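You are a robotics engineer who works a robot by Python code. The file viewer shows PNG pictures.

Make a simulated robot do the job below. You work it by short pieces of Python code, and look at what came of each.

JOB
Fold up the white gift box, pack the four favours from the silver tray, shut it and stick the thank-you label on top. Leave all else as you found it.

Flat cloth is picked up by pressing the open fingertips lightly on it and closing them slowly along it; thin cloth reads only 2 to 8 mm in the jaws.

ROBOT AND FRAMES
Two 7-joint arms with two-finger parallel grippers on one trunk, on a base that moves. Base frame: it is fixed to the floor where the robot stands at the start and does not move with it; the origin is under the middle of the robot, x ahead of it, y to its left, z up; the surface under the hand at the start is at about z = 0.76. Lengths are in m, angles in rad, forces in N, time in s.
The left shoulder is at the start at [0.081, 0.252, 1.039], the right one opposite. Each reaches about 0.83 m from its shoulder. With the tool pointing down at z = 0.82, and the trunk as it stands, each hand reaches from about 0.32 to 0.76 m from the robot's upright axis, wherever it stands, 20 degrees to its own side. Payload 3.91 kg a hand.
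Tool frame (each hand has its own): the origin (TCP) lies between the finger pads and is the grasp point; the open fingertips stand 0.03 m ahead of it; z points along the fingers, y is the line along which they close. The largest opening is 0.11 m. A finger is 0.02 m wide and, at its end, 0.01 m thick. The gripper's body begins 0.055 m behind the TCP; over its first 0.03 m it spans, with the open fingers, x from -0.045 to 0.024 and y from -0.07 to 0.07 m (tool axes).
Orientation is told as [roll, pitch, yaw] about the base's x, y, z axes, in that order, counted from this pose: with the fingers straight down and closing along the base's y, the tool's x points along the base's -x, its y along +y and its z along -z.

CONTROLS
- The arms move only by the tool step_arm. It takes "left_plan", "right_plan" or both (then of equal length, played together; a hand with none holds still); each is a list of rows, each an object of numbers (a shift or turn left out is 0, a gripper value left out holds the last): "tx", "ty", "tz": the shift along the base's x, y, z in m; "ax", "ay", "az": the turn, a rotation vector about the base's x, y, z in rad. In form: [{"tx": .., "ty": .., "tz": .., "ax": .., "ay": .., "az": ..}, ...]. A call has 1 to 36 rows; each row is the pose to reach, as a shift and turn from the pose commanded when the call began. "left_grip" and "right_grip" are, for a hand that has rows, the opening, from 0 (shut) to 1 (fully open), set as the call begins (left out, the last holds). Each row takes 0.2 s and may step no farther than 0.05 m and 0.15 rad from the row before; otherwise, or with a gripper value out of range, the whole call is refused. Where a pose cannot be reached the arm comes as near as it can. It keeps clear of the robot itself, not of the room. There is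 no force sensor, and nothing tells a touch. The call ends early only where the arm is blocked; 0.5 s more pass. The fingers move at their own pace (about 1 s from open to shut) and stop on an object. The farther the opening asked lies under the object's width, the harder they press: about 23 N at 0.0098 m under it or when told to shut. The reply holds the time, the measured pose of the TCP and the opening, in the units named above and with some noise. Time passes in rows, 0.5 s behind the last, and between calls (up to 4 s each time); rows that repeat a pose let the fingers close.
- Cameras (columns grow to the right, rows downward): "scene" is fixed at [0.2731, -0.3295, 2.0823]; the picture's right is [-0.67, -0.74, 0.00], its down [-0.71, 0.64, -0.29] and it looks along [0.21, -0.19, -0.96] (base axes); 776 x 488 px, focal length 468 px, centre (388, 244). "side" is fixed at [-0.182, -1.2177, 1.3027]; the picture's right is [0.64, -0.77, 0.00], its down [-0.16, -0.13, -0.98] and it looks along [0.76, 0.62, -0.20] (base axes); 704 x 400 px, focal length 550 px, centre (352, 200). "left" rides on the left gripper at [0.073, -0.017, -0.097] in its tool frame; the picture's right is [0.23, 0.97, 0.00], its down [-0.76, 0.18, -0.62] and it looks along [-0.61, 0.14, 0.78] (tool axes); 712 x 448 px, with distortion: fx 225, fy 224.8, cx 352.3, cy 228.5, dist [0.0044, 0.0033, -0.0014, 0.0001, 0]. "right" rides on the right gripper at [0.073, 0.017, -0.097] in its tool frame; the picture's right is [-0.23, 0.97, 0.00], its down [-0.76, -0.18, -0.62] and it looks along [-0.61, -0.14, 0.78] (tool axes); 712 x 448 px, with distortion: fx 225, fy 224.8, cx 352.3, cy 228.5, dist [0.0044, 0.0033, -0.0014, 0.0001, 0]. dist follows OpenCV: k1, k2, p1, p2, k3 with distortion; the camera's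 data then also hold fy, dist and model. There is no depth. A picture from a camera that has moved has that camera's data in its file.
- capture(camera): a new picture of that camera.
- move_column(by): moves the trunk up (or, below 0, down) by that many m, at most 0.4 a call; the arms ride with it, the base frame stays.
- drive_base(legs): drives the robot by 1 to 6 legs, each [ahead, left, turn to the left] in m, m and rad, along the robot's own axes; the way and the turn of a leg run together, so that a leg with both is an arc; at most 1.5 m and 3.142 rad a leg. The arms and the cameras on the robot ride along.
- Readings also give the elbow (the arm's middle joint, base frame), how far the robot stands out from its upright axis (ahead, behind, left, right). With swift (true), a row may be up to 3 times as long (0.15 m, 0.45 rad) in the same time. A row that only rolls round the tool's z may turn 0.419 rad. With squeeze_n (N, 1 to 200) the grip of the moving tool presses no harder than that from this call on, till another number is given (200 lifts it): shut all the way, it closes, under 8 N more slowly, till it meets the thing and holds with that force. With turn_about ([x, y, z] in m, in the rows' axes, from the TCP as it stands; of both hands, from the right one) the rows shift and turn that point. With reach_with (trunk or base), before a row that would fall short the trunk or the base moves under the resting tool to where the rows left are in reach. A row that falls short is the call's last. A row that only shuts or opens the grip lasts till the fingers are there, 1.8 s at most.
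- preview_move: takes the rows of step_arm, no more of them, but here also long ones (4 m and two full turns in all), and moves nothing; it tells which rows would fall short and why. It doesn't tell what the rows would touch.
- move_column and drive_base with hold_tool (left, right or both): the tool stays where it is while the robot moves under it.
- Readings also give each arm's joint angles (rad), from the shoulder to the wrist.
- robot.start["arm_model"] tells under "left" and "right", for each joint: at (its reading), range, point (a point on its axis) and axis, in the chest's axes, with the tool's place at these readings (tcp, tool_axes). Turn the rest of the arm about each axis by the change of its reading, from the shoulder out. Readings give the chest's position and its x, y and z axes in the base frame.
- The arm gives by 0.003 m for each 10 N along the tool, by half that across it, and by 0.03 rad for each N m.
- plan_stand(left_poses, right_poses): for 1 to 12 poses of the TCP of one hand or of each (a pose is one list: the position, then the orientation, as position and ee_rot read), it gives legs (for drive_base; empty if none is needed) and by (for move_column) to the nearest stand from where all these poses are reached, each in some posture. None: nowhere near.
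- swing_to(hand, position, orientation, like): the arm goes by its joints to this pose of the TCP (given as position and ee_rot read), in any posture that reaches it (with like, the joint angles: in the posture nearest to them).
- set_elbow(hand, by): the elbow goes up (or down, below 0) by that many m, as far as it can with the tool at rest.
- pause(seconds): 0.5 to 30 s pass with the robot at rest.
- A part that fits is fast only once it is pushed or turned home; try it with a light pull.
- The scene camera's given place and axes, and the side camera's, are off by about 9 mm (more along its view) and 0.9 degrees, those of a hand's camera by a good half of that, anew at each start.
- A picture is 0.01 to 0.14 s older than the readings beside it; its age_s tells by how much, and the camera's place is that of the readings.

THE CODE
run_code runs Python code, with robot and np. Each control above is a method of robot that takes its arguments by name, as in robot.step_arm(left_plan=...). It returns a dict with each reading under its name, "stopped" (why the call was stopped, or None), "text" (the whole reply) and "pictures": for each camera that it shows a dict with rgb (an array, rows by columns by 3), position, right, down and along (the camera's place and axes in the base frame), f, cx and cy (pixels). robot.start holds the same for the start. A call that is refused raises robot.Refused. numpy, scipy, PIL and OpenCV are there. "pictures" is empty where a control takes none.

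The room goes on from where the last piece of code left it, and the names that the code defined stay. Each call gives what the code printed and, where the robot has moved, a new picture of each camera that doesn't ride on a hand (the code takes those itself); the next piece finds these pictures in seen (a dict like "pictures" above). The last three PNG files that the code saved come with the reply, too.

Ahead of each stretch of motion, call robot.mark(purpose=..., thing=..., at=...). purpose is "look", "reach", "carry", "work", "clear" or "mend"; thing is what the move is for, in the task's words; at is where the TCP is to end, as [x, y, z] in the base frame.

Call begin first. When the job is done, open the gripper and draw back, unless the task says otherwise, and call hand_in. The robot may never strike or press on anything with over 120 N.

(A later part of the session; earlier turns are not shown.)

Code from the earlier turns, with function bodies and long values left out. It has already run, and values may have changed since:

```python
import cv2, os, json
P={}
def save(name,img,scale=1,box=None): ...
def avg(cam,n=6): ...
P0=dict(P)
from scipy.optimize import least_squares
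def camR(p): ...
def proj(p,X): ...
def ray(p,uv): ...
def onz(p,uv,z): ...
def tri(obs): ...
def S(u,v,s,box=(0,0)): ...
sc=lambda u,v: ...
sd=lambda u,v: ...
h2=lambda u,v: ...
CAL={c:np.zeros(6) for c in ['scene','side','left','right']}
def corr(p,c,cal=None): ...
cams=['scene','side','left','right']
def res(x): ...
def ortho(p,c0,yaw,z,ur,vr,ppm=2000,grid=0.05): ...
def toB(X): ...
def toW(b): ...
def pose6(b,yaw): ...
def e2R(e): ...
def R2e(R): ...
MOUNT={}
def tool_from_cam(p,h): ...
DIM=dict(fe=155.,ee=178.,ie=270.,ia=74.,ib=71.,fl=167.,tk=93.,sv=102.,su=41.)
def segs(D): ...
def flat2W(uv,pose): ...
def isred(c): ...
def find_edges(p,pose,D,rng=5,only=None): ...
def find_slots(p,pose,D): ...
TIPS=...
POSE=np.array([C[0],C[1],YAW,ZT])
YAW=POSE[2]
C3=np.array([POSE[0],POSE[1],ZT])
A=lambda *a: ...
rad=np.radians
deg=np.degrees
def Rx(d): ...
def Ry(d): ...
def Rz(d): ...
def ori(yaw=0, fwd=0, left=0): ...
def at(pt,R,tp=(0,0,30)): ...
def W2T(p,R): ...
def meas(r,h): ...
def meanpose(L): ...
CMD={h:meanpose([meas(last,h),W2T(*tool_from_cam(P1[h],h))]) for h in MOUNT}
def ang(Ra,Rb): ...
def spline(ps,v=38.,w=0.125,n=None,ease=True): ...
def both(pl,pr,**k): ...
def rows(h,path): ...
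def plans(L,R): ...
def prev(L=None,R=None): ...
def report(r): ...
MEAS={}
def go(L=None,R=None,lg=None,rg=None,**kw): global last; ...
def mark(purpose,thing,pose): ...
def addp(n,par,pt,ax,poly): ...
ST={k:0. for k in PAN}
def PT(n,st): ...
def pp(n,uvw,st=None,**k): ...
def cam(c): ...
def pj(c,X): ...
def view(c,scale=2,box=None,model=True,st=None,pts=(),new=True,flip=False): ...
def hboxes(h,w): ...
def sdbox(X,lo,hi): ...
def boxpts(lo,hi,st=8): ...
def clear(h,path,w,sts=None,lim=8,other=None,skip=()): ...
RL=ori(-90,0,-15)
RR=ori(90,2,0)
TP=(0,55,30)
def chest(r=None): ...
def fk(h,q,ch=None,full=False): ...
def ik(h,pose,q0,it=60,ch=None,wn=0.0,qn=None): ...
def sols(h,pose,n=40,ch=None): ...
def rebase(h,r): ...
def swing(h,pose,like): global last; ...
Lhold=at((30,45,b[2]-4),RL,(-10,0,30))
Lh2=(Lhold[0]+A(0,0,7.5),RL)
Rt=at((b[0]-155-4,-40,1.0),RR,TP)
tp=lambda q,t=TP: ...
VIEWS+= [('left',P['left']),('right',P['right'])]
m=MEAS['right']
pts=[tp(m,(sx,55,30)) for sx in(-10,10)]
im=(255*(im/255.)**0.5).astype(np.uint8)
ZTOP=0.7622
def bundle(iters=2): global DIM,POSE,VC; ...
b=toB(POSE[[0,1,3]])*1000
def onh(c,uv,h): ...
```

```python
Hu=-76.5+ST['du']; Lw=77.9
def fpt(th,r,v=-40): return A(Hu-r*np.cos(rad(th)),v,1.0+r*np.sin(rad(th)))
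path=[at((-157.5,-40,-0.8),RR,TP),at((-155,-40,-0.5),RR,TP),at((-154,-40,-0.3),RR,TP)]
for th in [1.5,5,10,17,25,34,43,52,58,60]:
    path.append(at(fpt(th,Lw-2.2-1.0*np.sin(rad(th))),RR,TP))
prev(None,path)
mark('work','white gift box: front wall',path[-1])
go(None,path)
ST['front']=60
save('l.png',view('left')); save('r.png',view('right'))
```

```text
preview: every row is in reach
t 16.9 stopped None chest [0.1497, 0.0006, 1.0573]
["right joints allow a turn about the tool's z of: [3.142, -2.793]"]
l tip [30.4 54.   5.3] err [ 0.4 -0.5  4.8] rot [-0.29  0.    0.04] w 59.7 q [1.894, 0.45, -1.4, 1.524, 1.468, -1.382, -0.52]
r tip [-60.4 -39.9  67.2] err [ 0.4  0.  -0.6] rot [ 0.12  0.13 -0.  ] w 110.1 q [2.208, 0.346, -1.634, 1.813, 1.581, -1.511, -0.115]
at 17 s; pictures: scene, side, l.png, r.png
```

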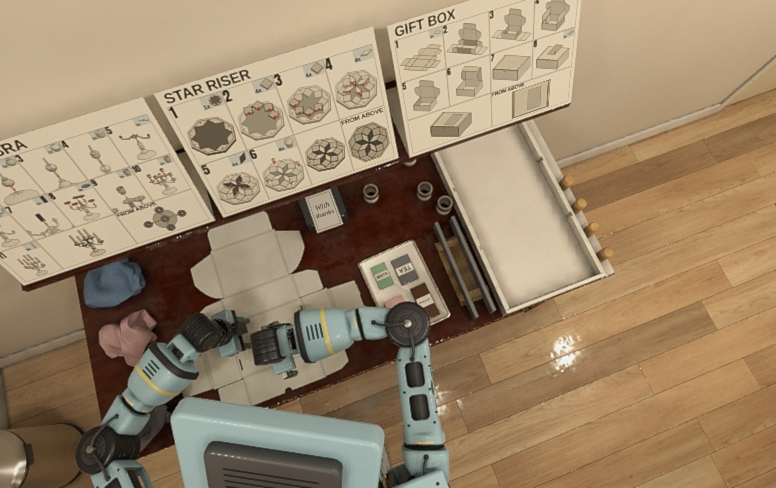

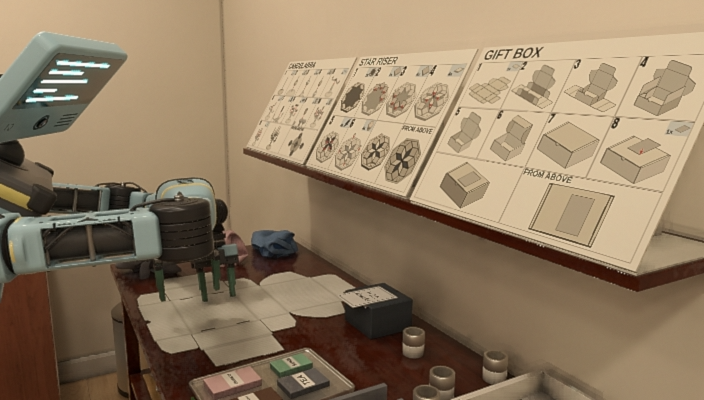

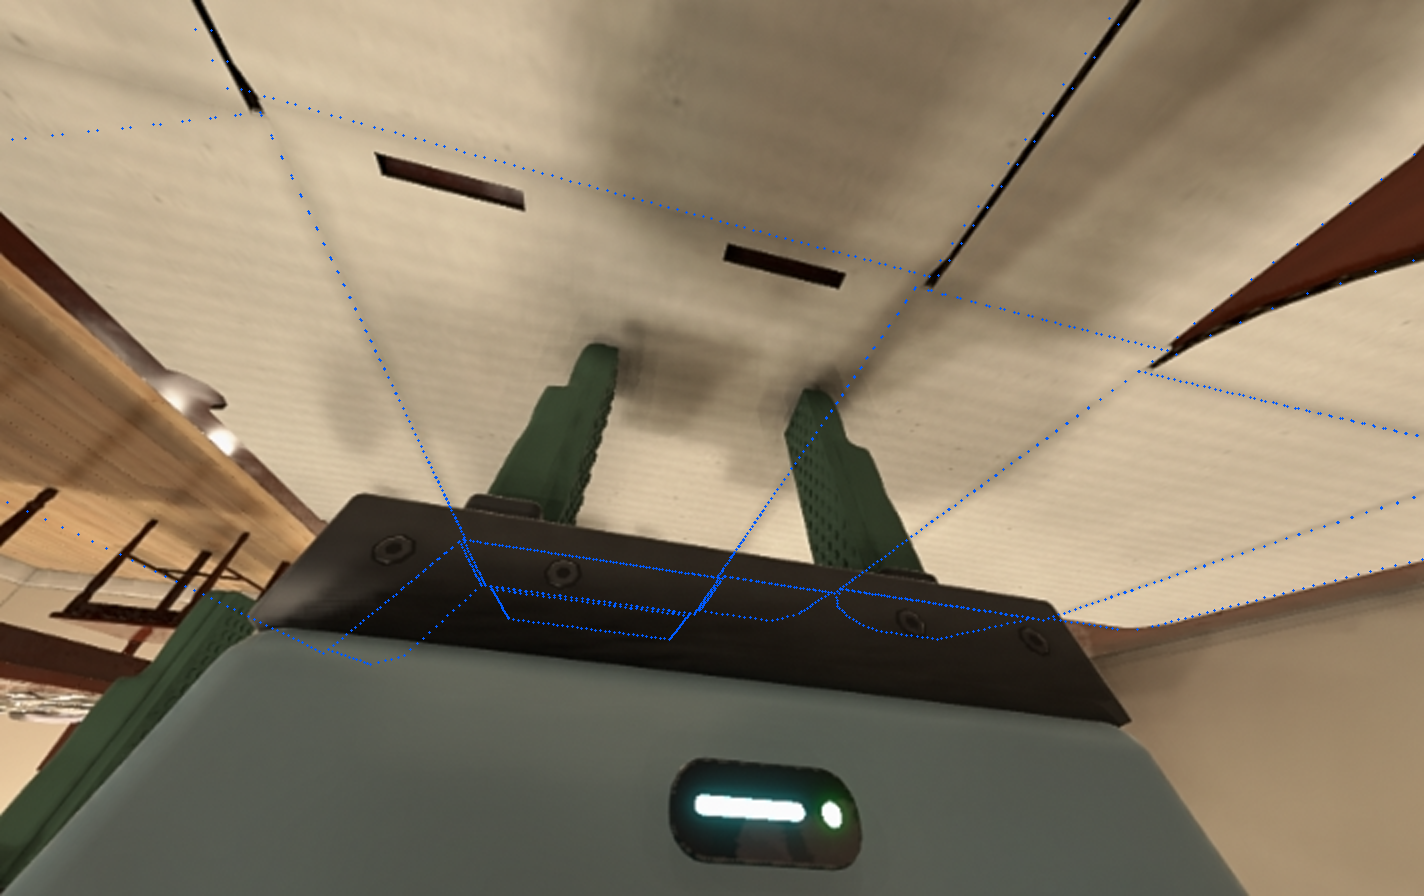

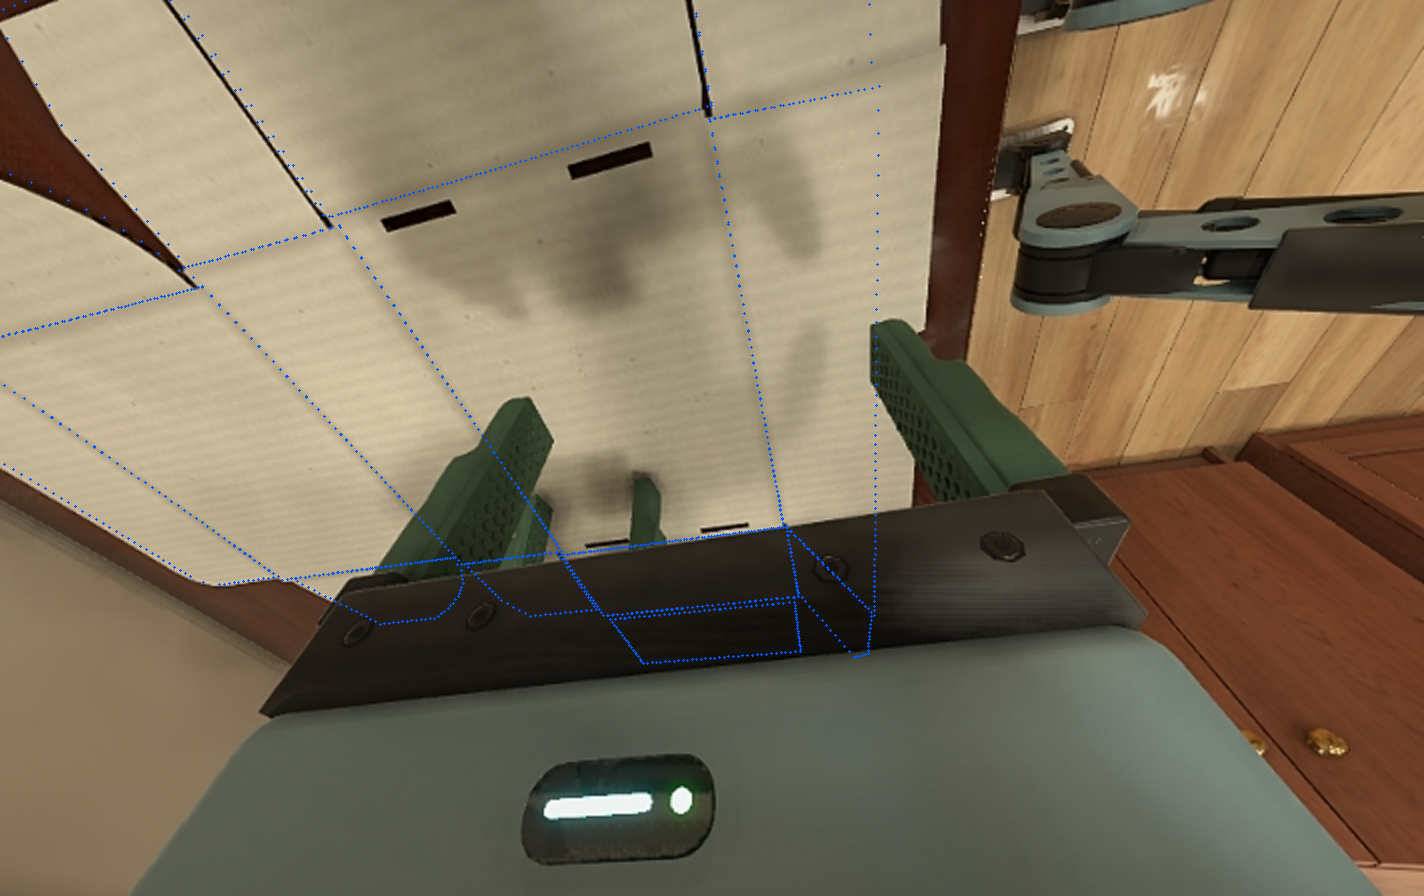

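```python
ST['front']=0
path=spline([CMD['right'],at((-150,-40,25),RR,TP),at((-159.5,-40,7),RR,TP)],v=25)+[at((-159.5,-40,1),RR,TP),at((-159.5,-40,-1),RR,TP),at((-156,-40,-1),RR,TP),at((-153.5,-40,-1),RR,TP),at((-152.2,-40,-1),RR,TP)]
mark('mend','white gift box: front wall',path[-1])
go(None,path)
print('pad',tp(MEAS['right']),tp(CMD['right']))
save('l.png',view('left',10,(60,180,160,260),model=False)); save('r.png',view('right',8,(390,130,500,250),model=False))
```

```text
t 19.2 stopped None chest [0.1501, 0.001, 1.0517]
["right joints allow a turn about the tool's z of: [2.967, -2.967]"]
l tip [30.4 54.1  5.3] err [ 0.4 -0.4  4.9] rot [-0.3  -0.01  0.03] w 59.4 q [1.902, 0.452, -1.395, 1.531, 1.471, -1.391, -0.515]
r tip [-99.5 -40.4   1.6] err [-2.  -0.5  0.7] rot [0.09 0.62 0.04] w 110.1 q [2.129, 0.354, -1.724, 1.93, 1.464, -1.426, 0.005]
pad [-154.529   -40.4812    0.2975] [-152.2  -40.    -1. ]
at 19 s; pictures: scene, side, l.png, r.png
```

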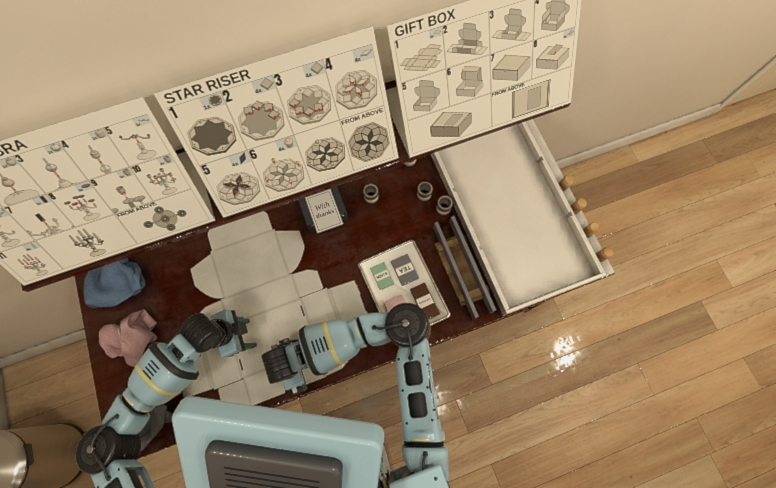

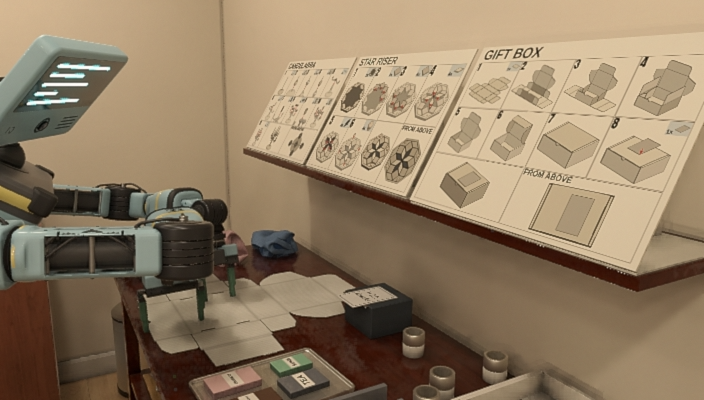

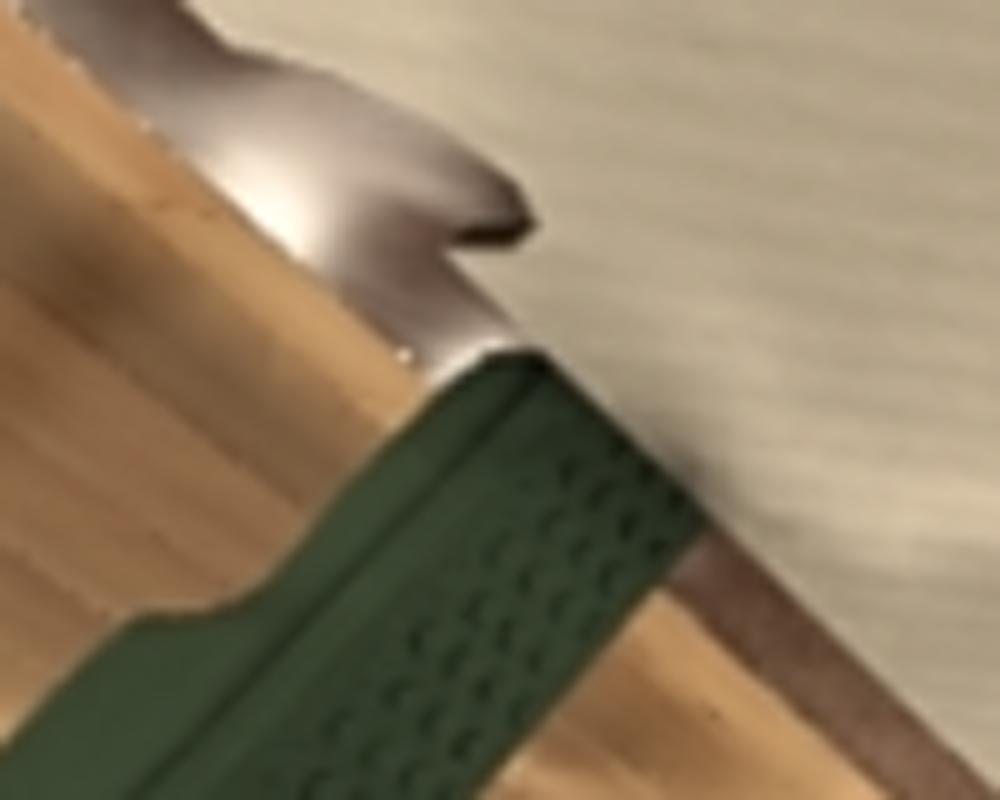

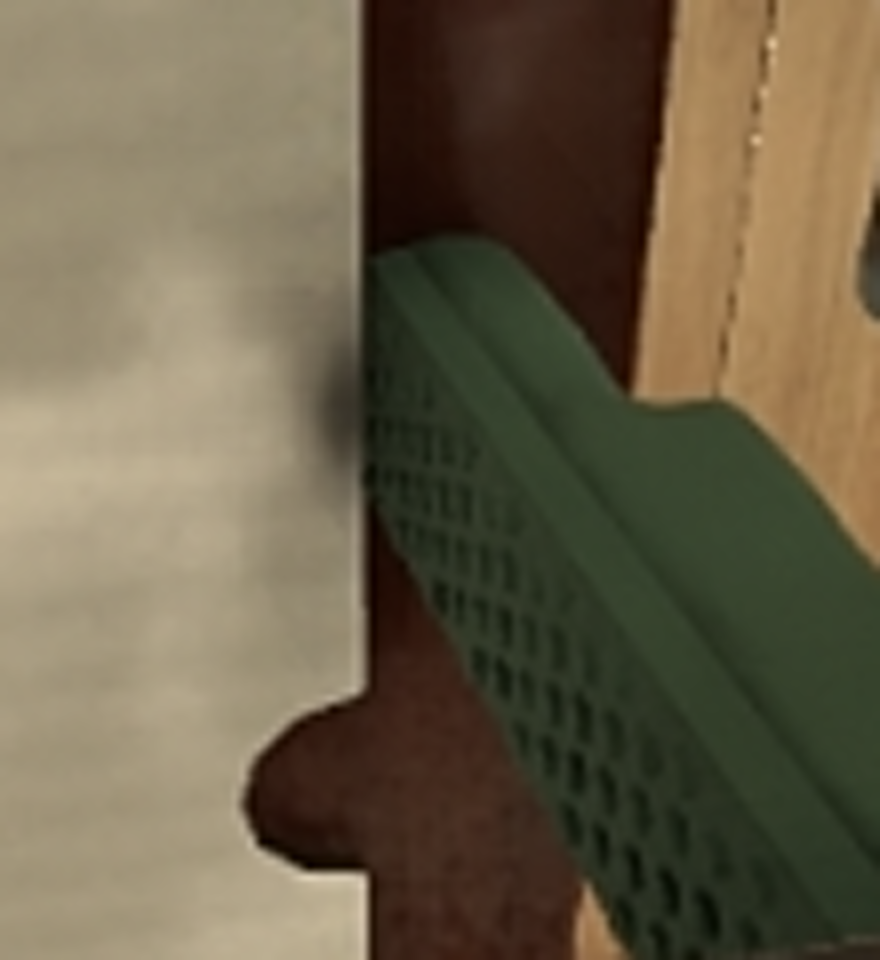

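```python
r0=Hu+152.0
path=[at(fpt(th,r0),RR,TP) for th in [1.5,5,9]]
mark('work','white gift box: front wall',path[-1])
go(None,path)
print('pad',tp(MEAS['right']),tp(CMD['right']))
save('l.png',view('left',4,(0,80,300,300),model=False)); save('r.png',view('right',4,(300,30,540,270),model=['front','base']))
```

```text
t 20.2 stopped None chest [0.1504, 0.0008, 1.0517]
["right joints allow a turn about the tool's z of: [2.967, -2.967]"]
l tip [31.  53.9  5.7] err [ 1.  -0.6  5.2] rot [-0.32 -0.02  0.05] w 59.4 q [1.902, 0.452, -1.395, 1.531, 1.471, -1.389, -0.515]
r tip [-96.8 -40.2  14.5] err [-0.6 -0.2  0.1] rot [0.08 0.1  0.02] w 110.1 q [2.149, 0.358, -1.705, 1.934, 1.482, -1.443, 0.003]
pad [-151.7756  -40.1813   12.717 ] [-151.0933  -40.       12.5213]
at 20 s; pictures: scene, side, l.png, r.png
```

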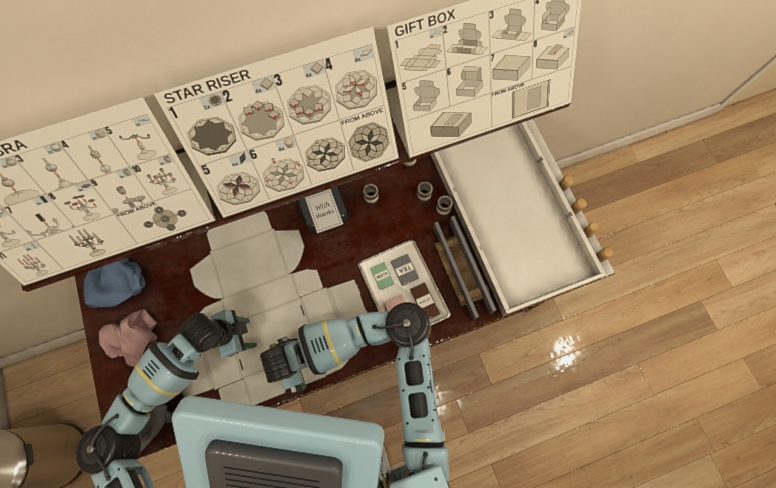

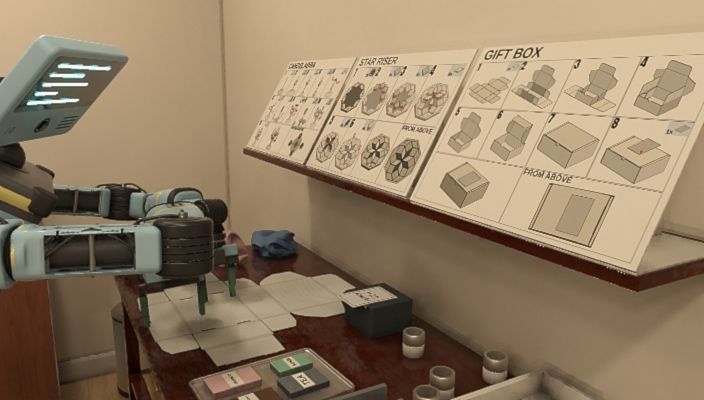

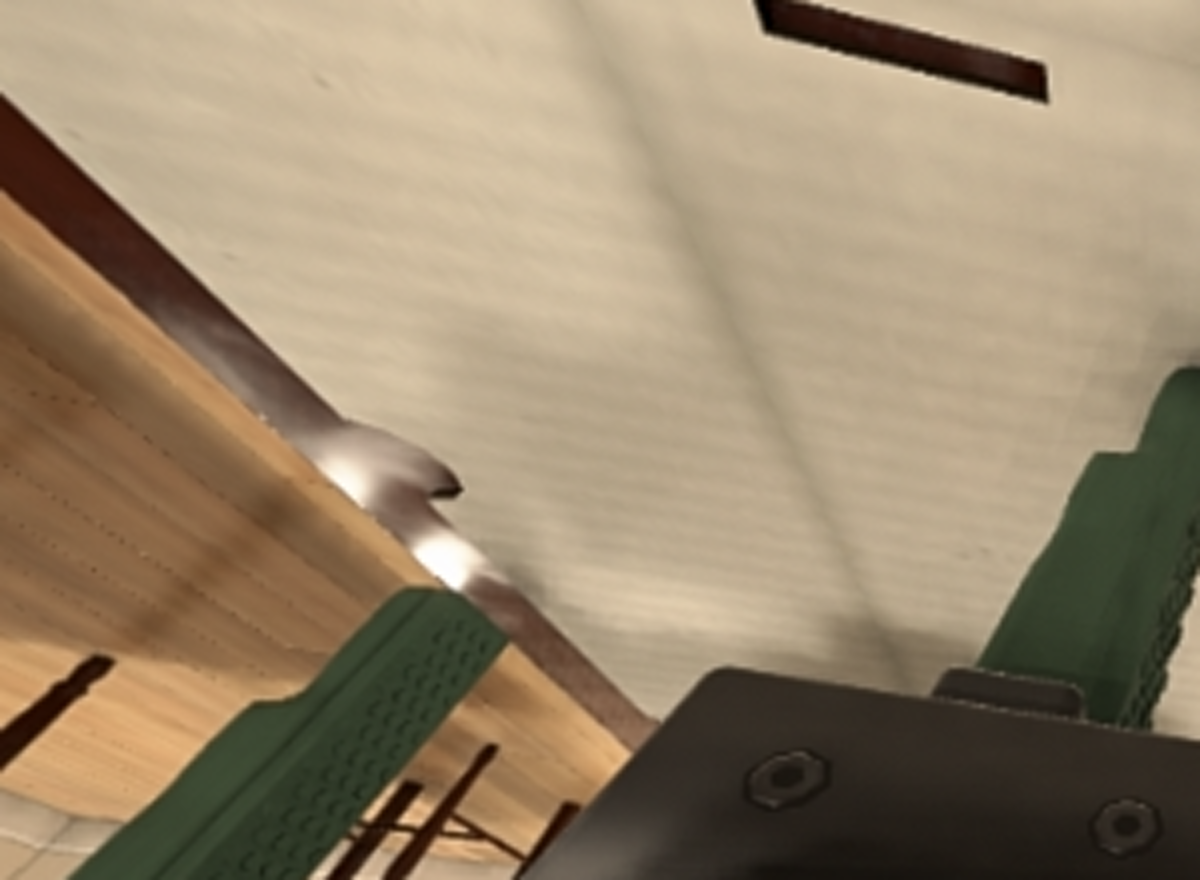

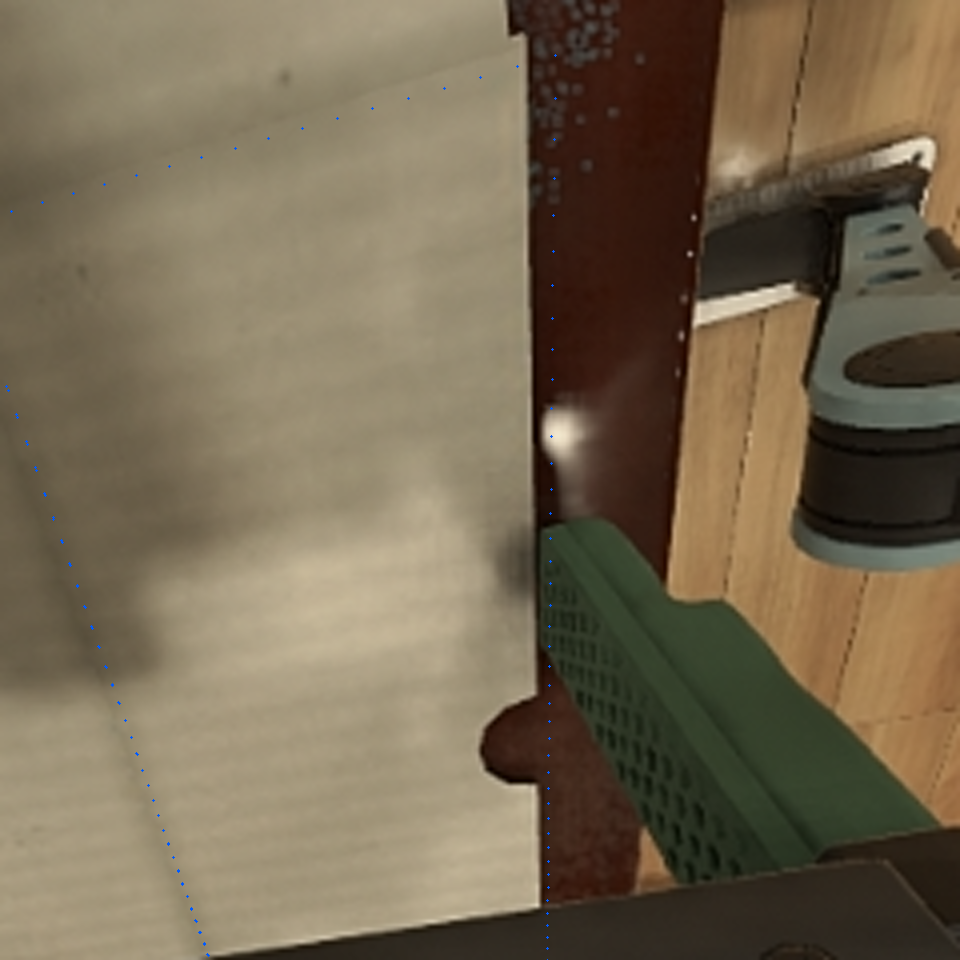

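```python
def st2pose(st): 
    w=toW(A(st['du'],st['dv'],st['dh'])/1000); return np.array([w[0],w[1],YAW+rad(st['dyaw']),w[2]])
def fitpose(cs,only=None,new=True,upd=True,rng=5):
    pose=st2pose(ST)
    if new:
        for c in cs: P[c]=avg(c,3)
    for it in range(3):
        E={c:find_edges(cam(c),pose,DIM,rng=rng,only=only) for c in cs}; SL={c:find_slots(cam(c),pose,DIM) for c in cs}; SG=segs(DIM)
        def res(x):
            ps=np.r_[x[:3],pose[3]]; r=[]
            for j,c in enumerate(cs):
                vc=x[3+6*j:9+6*j]; q=corr(cam(c),'x',{'x':vc})
                if E[c]:
                    m=np.array([np.array(SG[i][0])*(1-f)+np.array(SG[i][1])*f for i,f,_,_ in E[c]])
                    r+=list(((proj(q,flat2W(m,ps))-np.array([e[2] for e in E[c]]))*np.array([e[3] for e in E[c]])).sum(1)/0.6)
                for su,sv,uv in SL[c]: r+=list((proj(q,flat2W([su*DIM['su'],sv*DIM['sv']],ps))[0]-uv)/0.6)
                r+=list(vc/(np.array([.0005]*3+[.001]*3) if c in MOUNT else np.array([.0004]*3+[.0002]*3)))
            return np.r_[r,(x[:3]-pose[:3])/[.05,.05,.3]]
        s=least_squares(res,np.r_[pose[:3],np.zeros(6*len(cs))],loss='soft_l1',x_scale=1e-3); pose=np.r_[s.x[:3],pose[3]]
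    b=toB(pose[[0,1,3]])*1000
    print('fit',np.round(b,1),round(deg(pose[2]-YAW),2),{c:(len(E[c]),len(SL[c])) for c in cs},'rms',round(np.sqrt(np.mean(s.fun**2)),2))
    if upd: ST.update(du=b[0],dv=b[1],dyaw=deg(pose[2]-YAW))
fitpose(['scene'],upd=False); fitpose(['side'],upd=False); fitpose(['scene','side','left','right'])
print('table edge',onh('right',S(718,20,4,(300,30)),0),onh('right',S(670,560,4,(300,30)),0),onh('right',S(636,870,4,(300,30)),0))
```

```text
fit [-0.  -0.4  1.8] 0.68 {'scene': (61, 2)} rms 0.17
fit [-0.8 -1.   1.8] 0.82 {'side': (48, 2)} rms 0.65
fit [ 0.  -0.6  1.8] 0.69 {'scene': (61, 2), 'side': (48, 2), 'left': (11, 2), 'right': (12, 1)} rms 0.51
table edge [-175.6814 -104.1178    0.    ] [-176.5154  -34.4675    0.    ] [-175.7811   38.8301    0.    ]
at 20 s; pictures: none, as the robot has not moved
```

```python
RR30=ori(90,30,0)
Ld=(CMD['left'][0]+A(-39,0,1.0),RL)
pl=spline([CMD['left'],Ld],n=6)
pr=spline([CMD['right'],at((-185,-40,20),ori(90,14,0),TP),at((-202,-40,8),ori(90,24,0),TP),at((-201,-40,-13),RR30,TP)],v=16,w=0.08)
print(len(pr)); r=prev(pl,pr)
if 'every row' in r['text']:
    mark('carry','white gift box',Ld)
    go(pl,pr)
    ST['du']-=39
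    fitpose(['scene','side','left','right'])
    save('l.png',view('left',new=False)); save('r.png',view('right',new=False))
```

```text
8
preview: every row is in reach
t 22.3 stopped None chest [0.1489, 0.0015, 1.0553]
["left joints allow a turn about the tool's z of: [2.618, -3.665]", "right joints allow a turn about the tool's z of: [2.618, -3.491]"]
l tip [-7.7 55.4  4.7] err [1.2 0.8 3.3] rot [-0.22 -0.13  0.04] w 59.2 q [1.883, 0.513, -1.408, 1.702, 1.443, -1.382, -0.403]
r tip [-153.6  -41.1   14.8] err [-0.3 -1.1  0.3] rot [ 0.18  0.02 -0.12] w 110.1 q [2.185, 0.232, -1.895, 2.375, 0.927, -1.628, 0.625]
fit [-20.3  -0.9   1.8] 2.13 {'scene': (52, 2), 'side': (53, 2), 'left': (7, 2), 'right': (20, 2)} rms 1.0
at 22 s; pictures: scene, side, l.png, r.png
```

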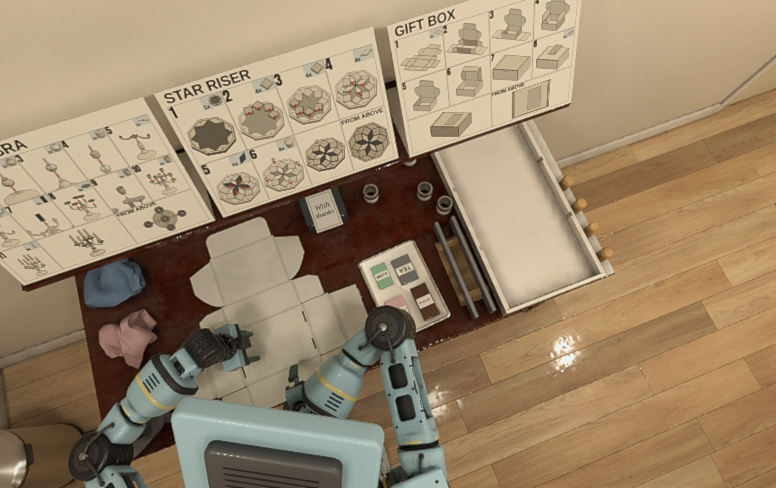

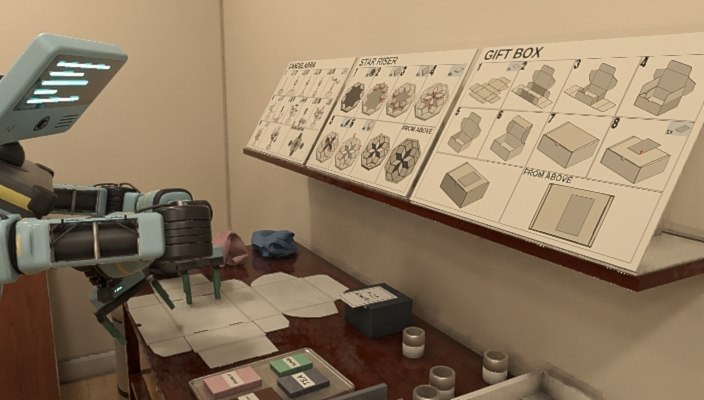

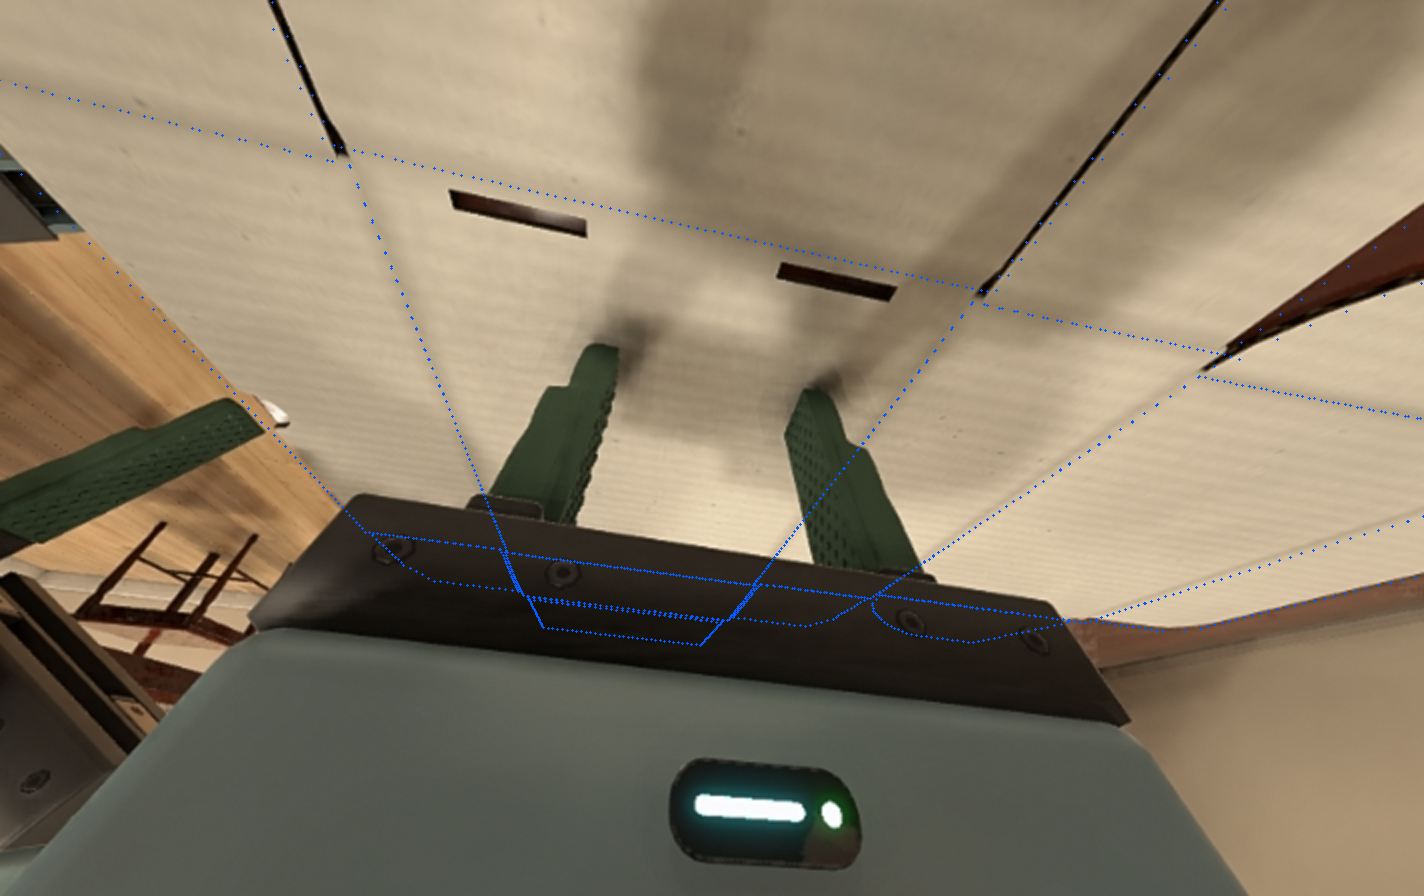

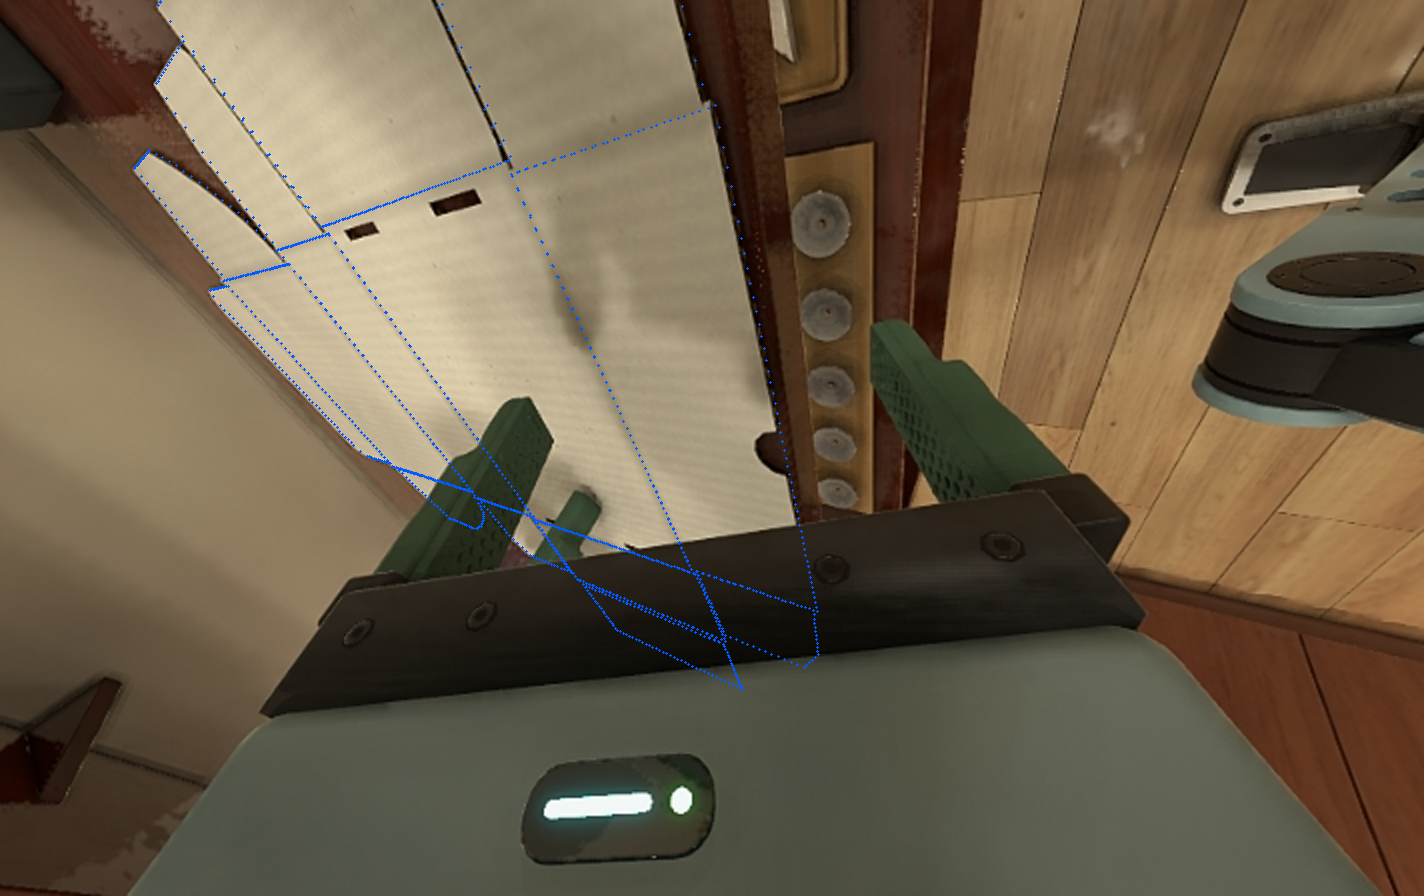

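```python
Ld=(CMD['left'][0]+A(-28,0,1.2),RL)
pl=[(CMD['left'][0]+A(-1.5,0,1.2),RL)]+spline([(CMD['left'][0]+A(-1.5,0,1.2),RL),Ld],n=6)
mark('carry','white gift box',Ld)
go(pl,None)
ST['du']-=20
fitpose(['scene','side'],rng=7); fitpose(['scene','side','left','right'])
save('r.png',view('right',new=False))
```

```text
t 23.9 stopped None chest [0.149, 0.0016, 1.0553]
["left joints allow a turn about the tool's z of: [2.618, -3.316]"]
l tip [-37.8  55.5   5.2] err [-0.7  0.9  2.6] rot [-0.13 -0.01 -0.1 ] w 59.3 q [1.868, 0.546, -1.41, 1.82, 1.421, -1.388, -0.319]
r tip [-153.3  -41.1   15. ] err [ 0.  -1.1  0.5] rot [ 0.17  0.03 -0.13] w 110.1 q [2.185, 0.232, -1.895, 2.374, 0.927, -1.628, 0.623]
fit [-34.5  -1.9   1.8] 3.0 {'scene': (50, 2), 'side': (49, 2)} rms 0.95
fit [-34.4  -2.2   1.8] 3.01 {'scene': (51, 2), 'side': (50, 2), 'left': (7, 2), 'right': (17, 2)} rms 0.85
at 24 s; pictures: scene, side, r.png
```

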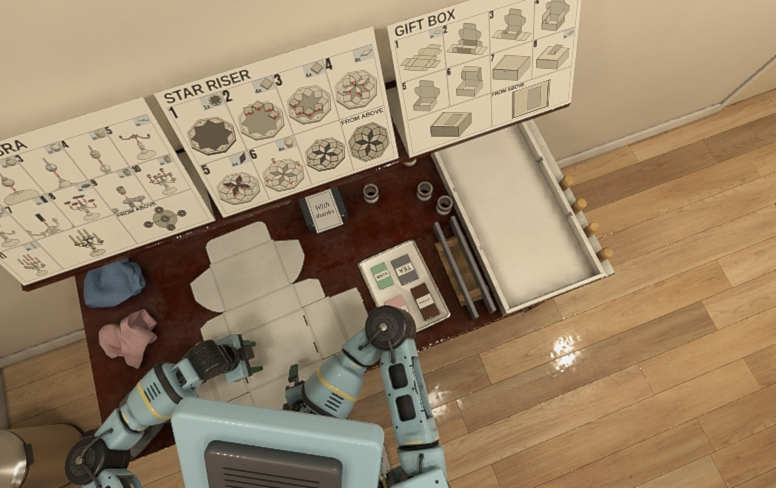

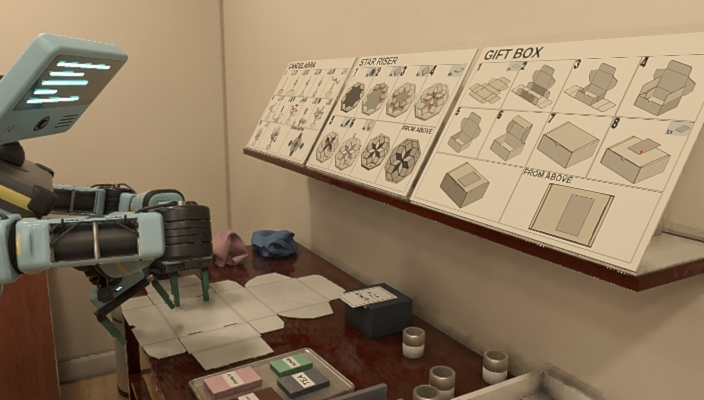

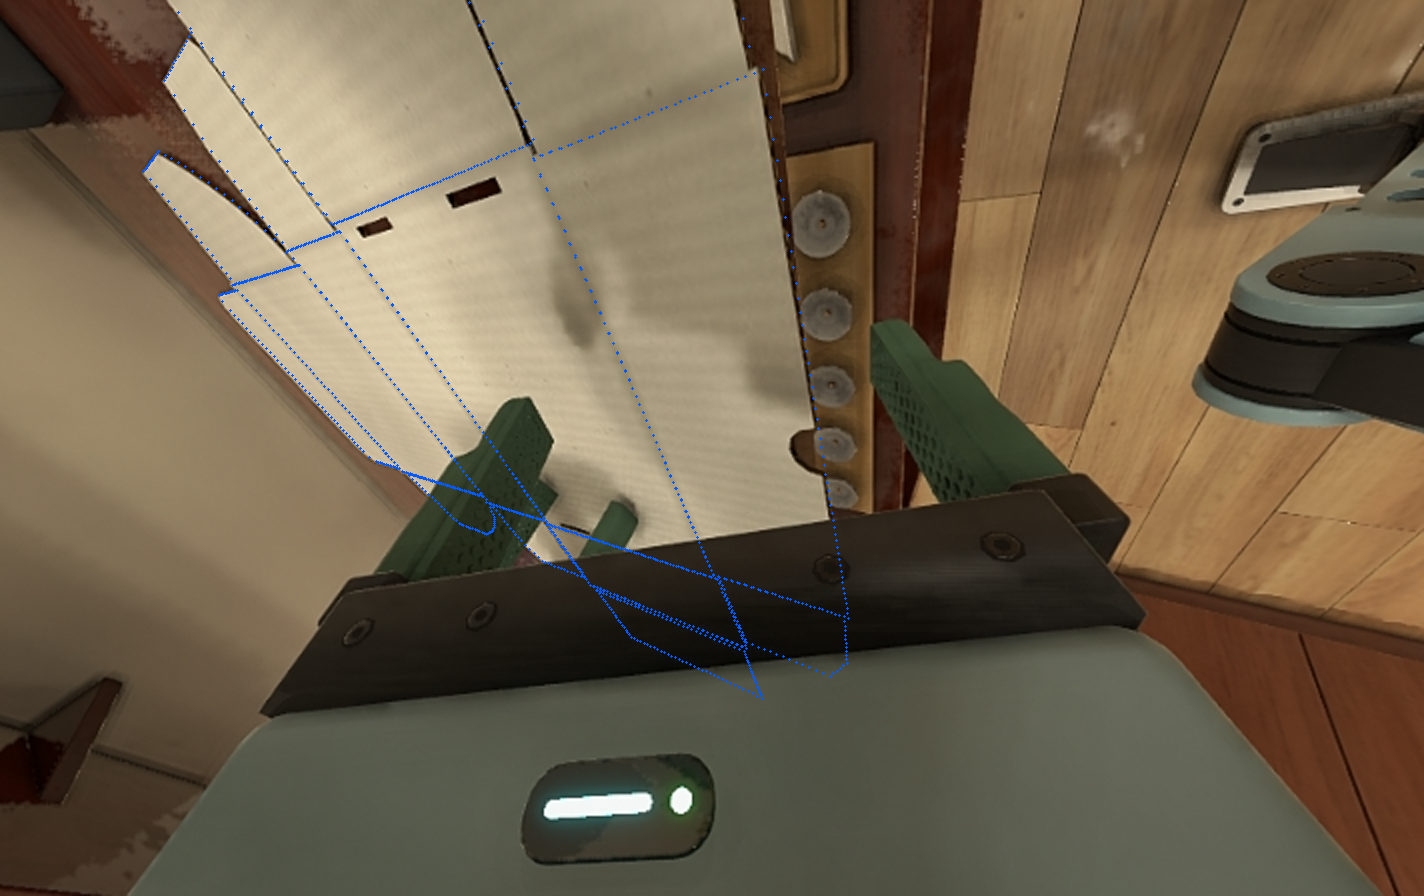

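```python
def B(pose): 
    R=Rz(ST['dyaw']); return (R@pose[0]+A(ST['du'],ST['dv'],0),R@pose[1])
def Binv(pose):
    R=Rz(ST['dyaw']); return (R.T@(pose[0]-A(ST['du'],ST['dv'],0)),R.T@pose[1])
def frontT(th,lam=30,s=12,v=-38):
    d=A(-np.cos(rad(th)),0,np.sin(rad(th))); n=A(-np.sin(rad(th)),0,-np.cos(rad(th))); H=A(-76.5,v,1)
    if th+lam<90: T=H+77.9*d+1.0*n+s*A(np.sin(rad(lam)),0,-np.cos(rad(lam)))
    else: T=H+(77.9-s)*d+1.0*n
    return B(at(T,ori(90,lam,0),TP))
ths=[0,5,12,21,31,42,53,64,75,86,96,103,105]
path=[B(at((-156,-38,-12),RR30,TP)),B(at((-150,-38,-11.5),RR30,TP))]+[frontT(t,s=12+min(t,60)*0.03) for t in ths]+[frontT(t,s=14) for t in (98,88,78,68,62)]
sts=[{**ST,'front':t} for t in [0,0]+ths+[98,88,78,68,62]]
pl=[(CMD['left'][0]+A(0,0,-2),RL)]
print(np.round(tp(path[2]),1)); r=prev(pl,path); clear('right',path,110,sts,other=(pl[0],60)); clear('left',pl*len(sts),60,sts)
```

```text
[-180.6  -47.9  -10.4]
preview: every row is in reach
clear right {('tip+', 'front'): (0.4, 2), ('tip+', 'table'): (-17.0, 0), ('fin+', 'table'): (4.2, 0)}
clear left {('tip+', 'base'): (-2.4, 0), ('tip+', 'table'): (-2.0, 19), ('tip-', 'base'): (-2.5, 0), ('tip-', 'table'): (-2.0, 19), ('body', 'front'): (-0.6, 14), ('body', 'eFL'): (0.2, 13)}
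at 24 s; pictures: scene, side
```

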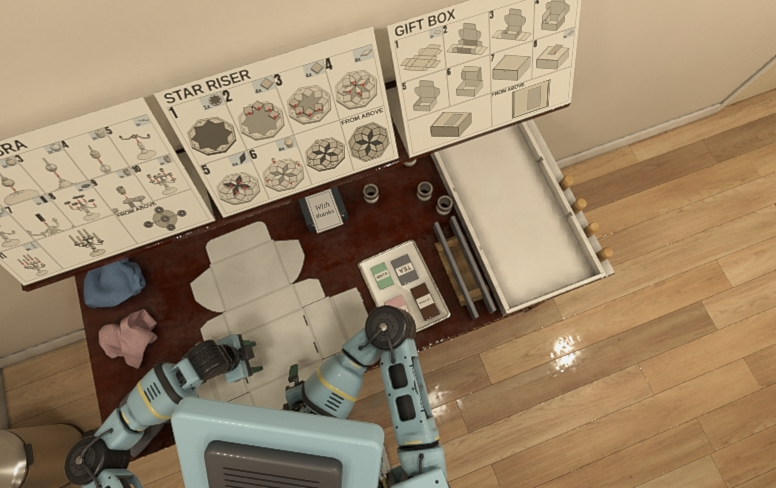

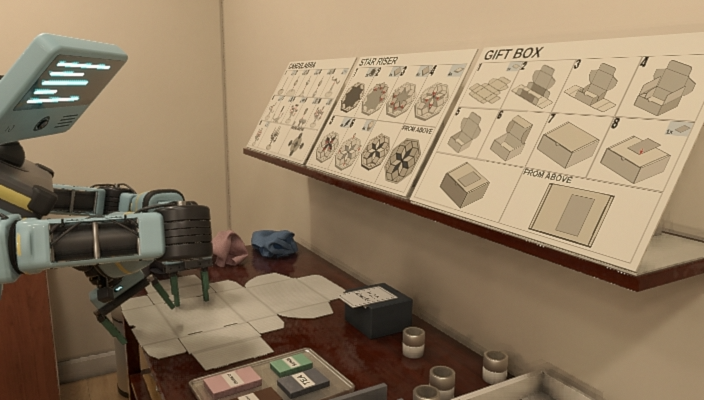

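```python
mark('work','white gift box: front wall',path[-1])
go(pl,path)
ST['front']=75
fitpose(['scene','side'],only=[2,3,4,5,6,7,10,11,12,13,14,15])
save('r.png',view('right')); save('l.png',view('left')); save('s.png',view('side',5,(90,250,330,390)))
```

```text
t 28.4 stopped None chest [0.1489, 0.0015, 1.055]
["left joints allow a turn about the tool's z of: [2.618, -3.316]", "right joints allow a turn about the tool's z of: [2.967, -3.491]"]
l tip [-38.2  54.9   4.7] err [-1.2  0.4  4.1] rot [-0.32 -0.15  0.06] w 59.2 q [1.883, 0.55, -1.429, 1.824, 1.428, -1.37, -0.314]
r tip [-91.2 -45.1  84.3] err [ 0.9 -1.8 -0.2] rot [-0.02  0.   -0.05] w 110.1 q [2.335, 0.36, -1.761, 2.271, 1.117, -1.518, 0.321]
fit [-33.1  -2.    1.8] 3.43 {'scene': (56, 1), 'side': (43, 1)} rms 1.06
at 28 s; pictures: scene, side, r.png, l.png, s.png
```

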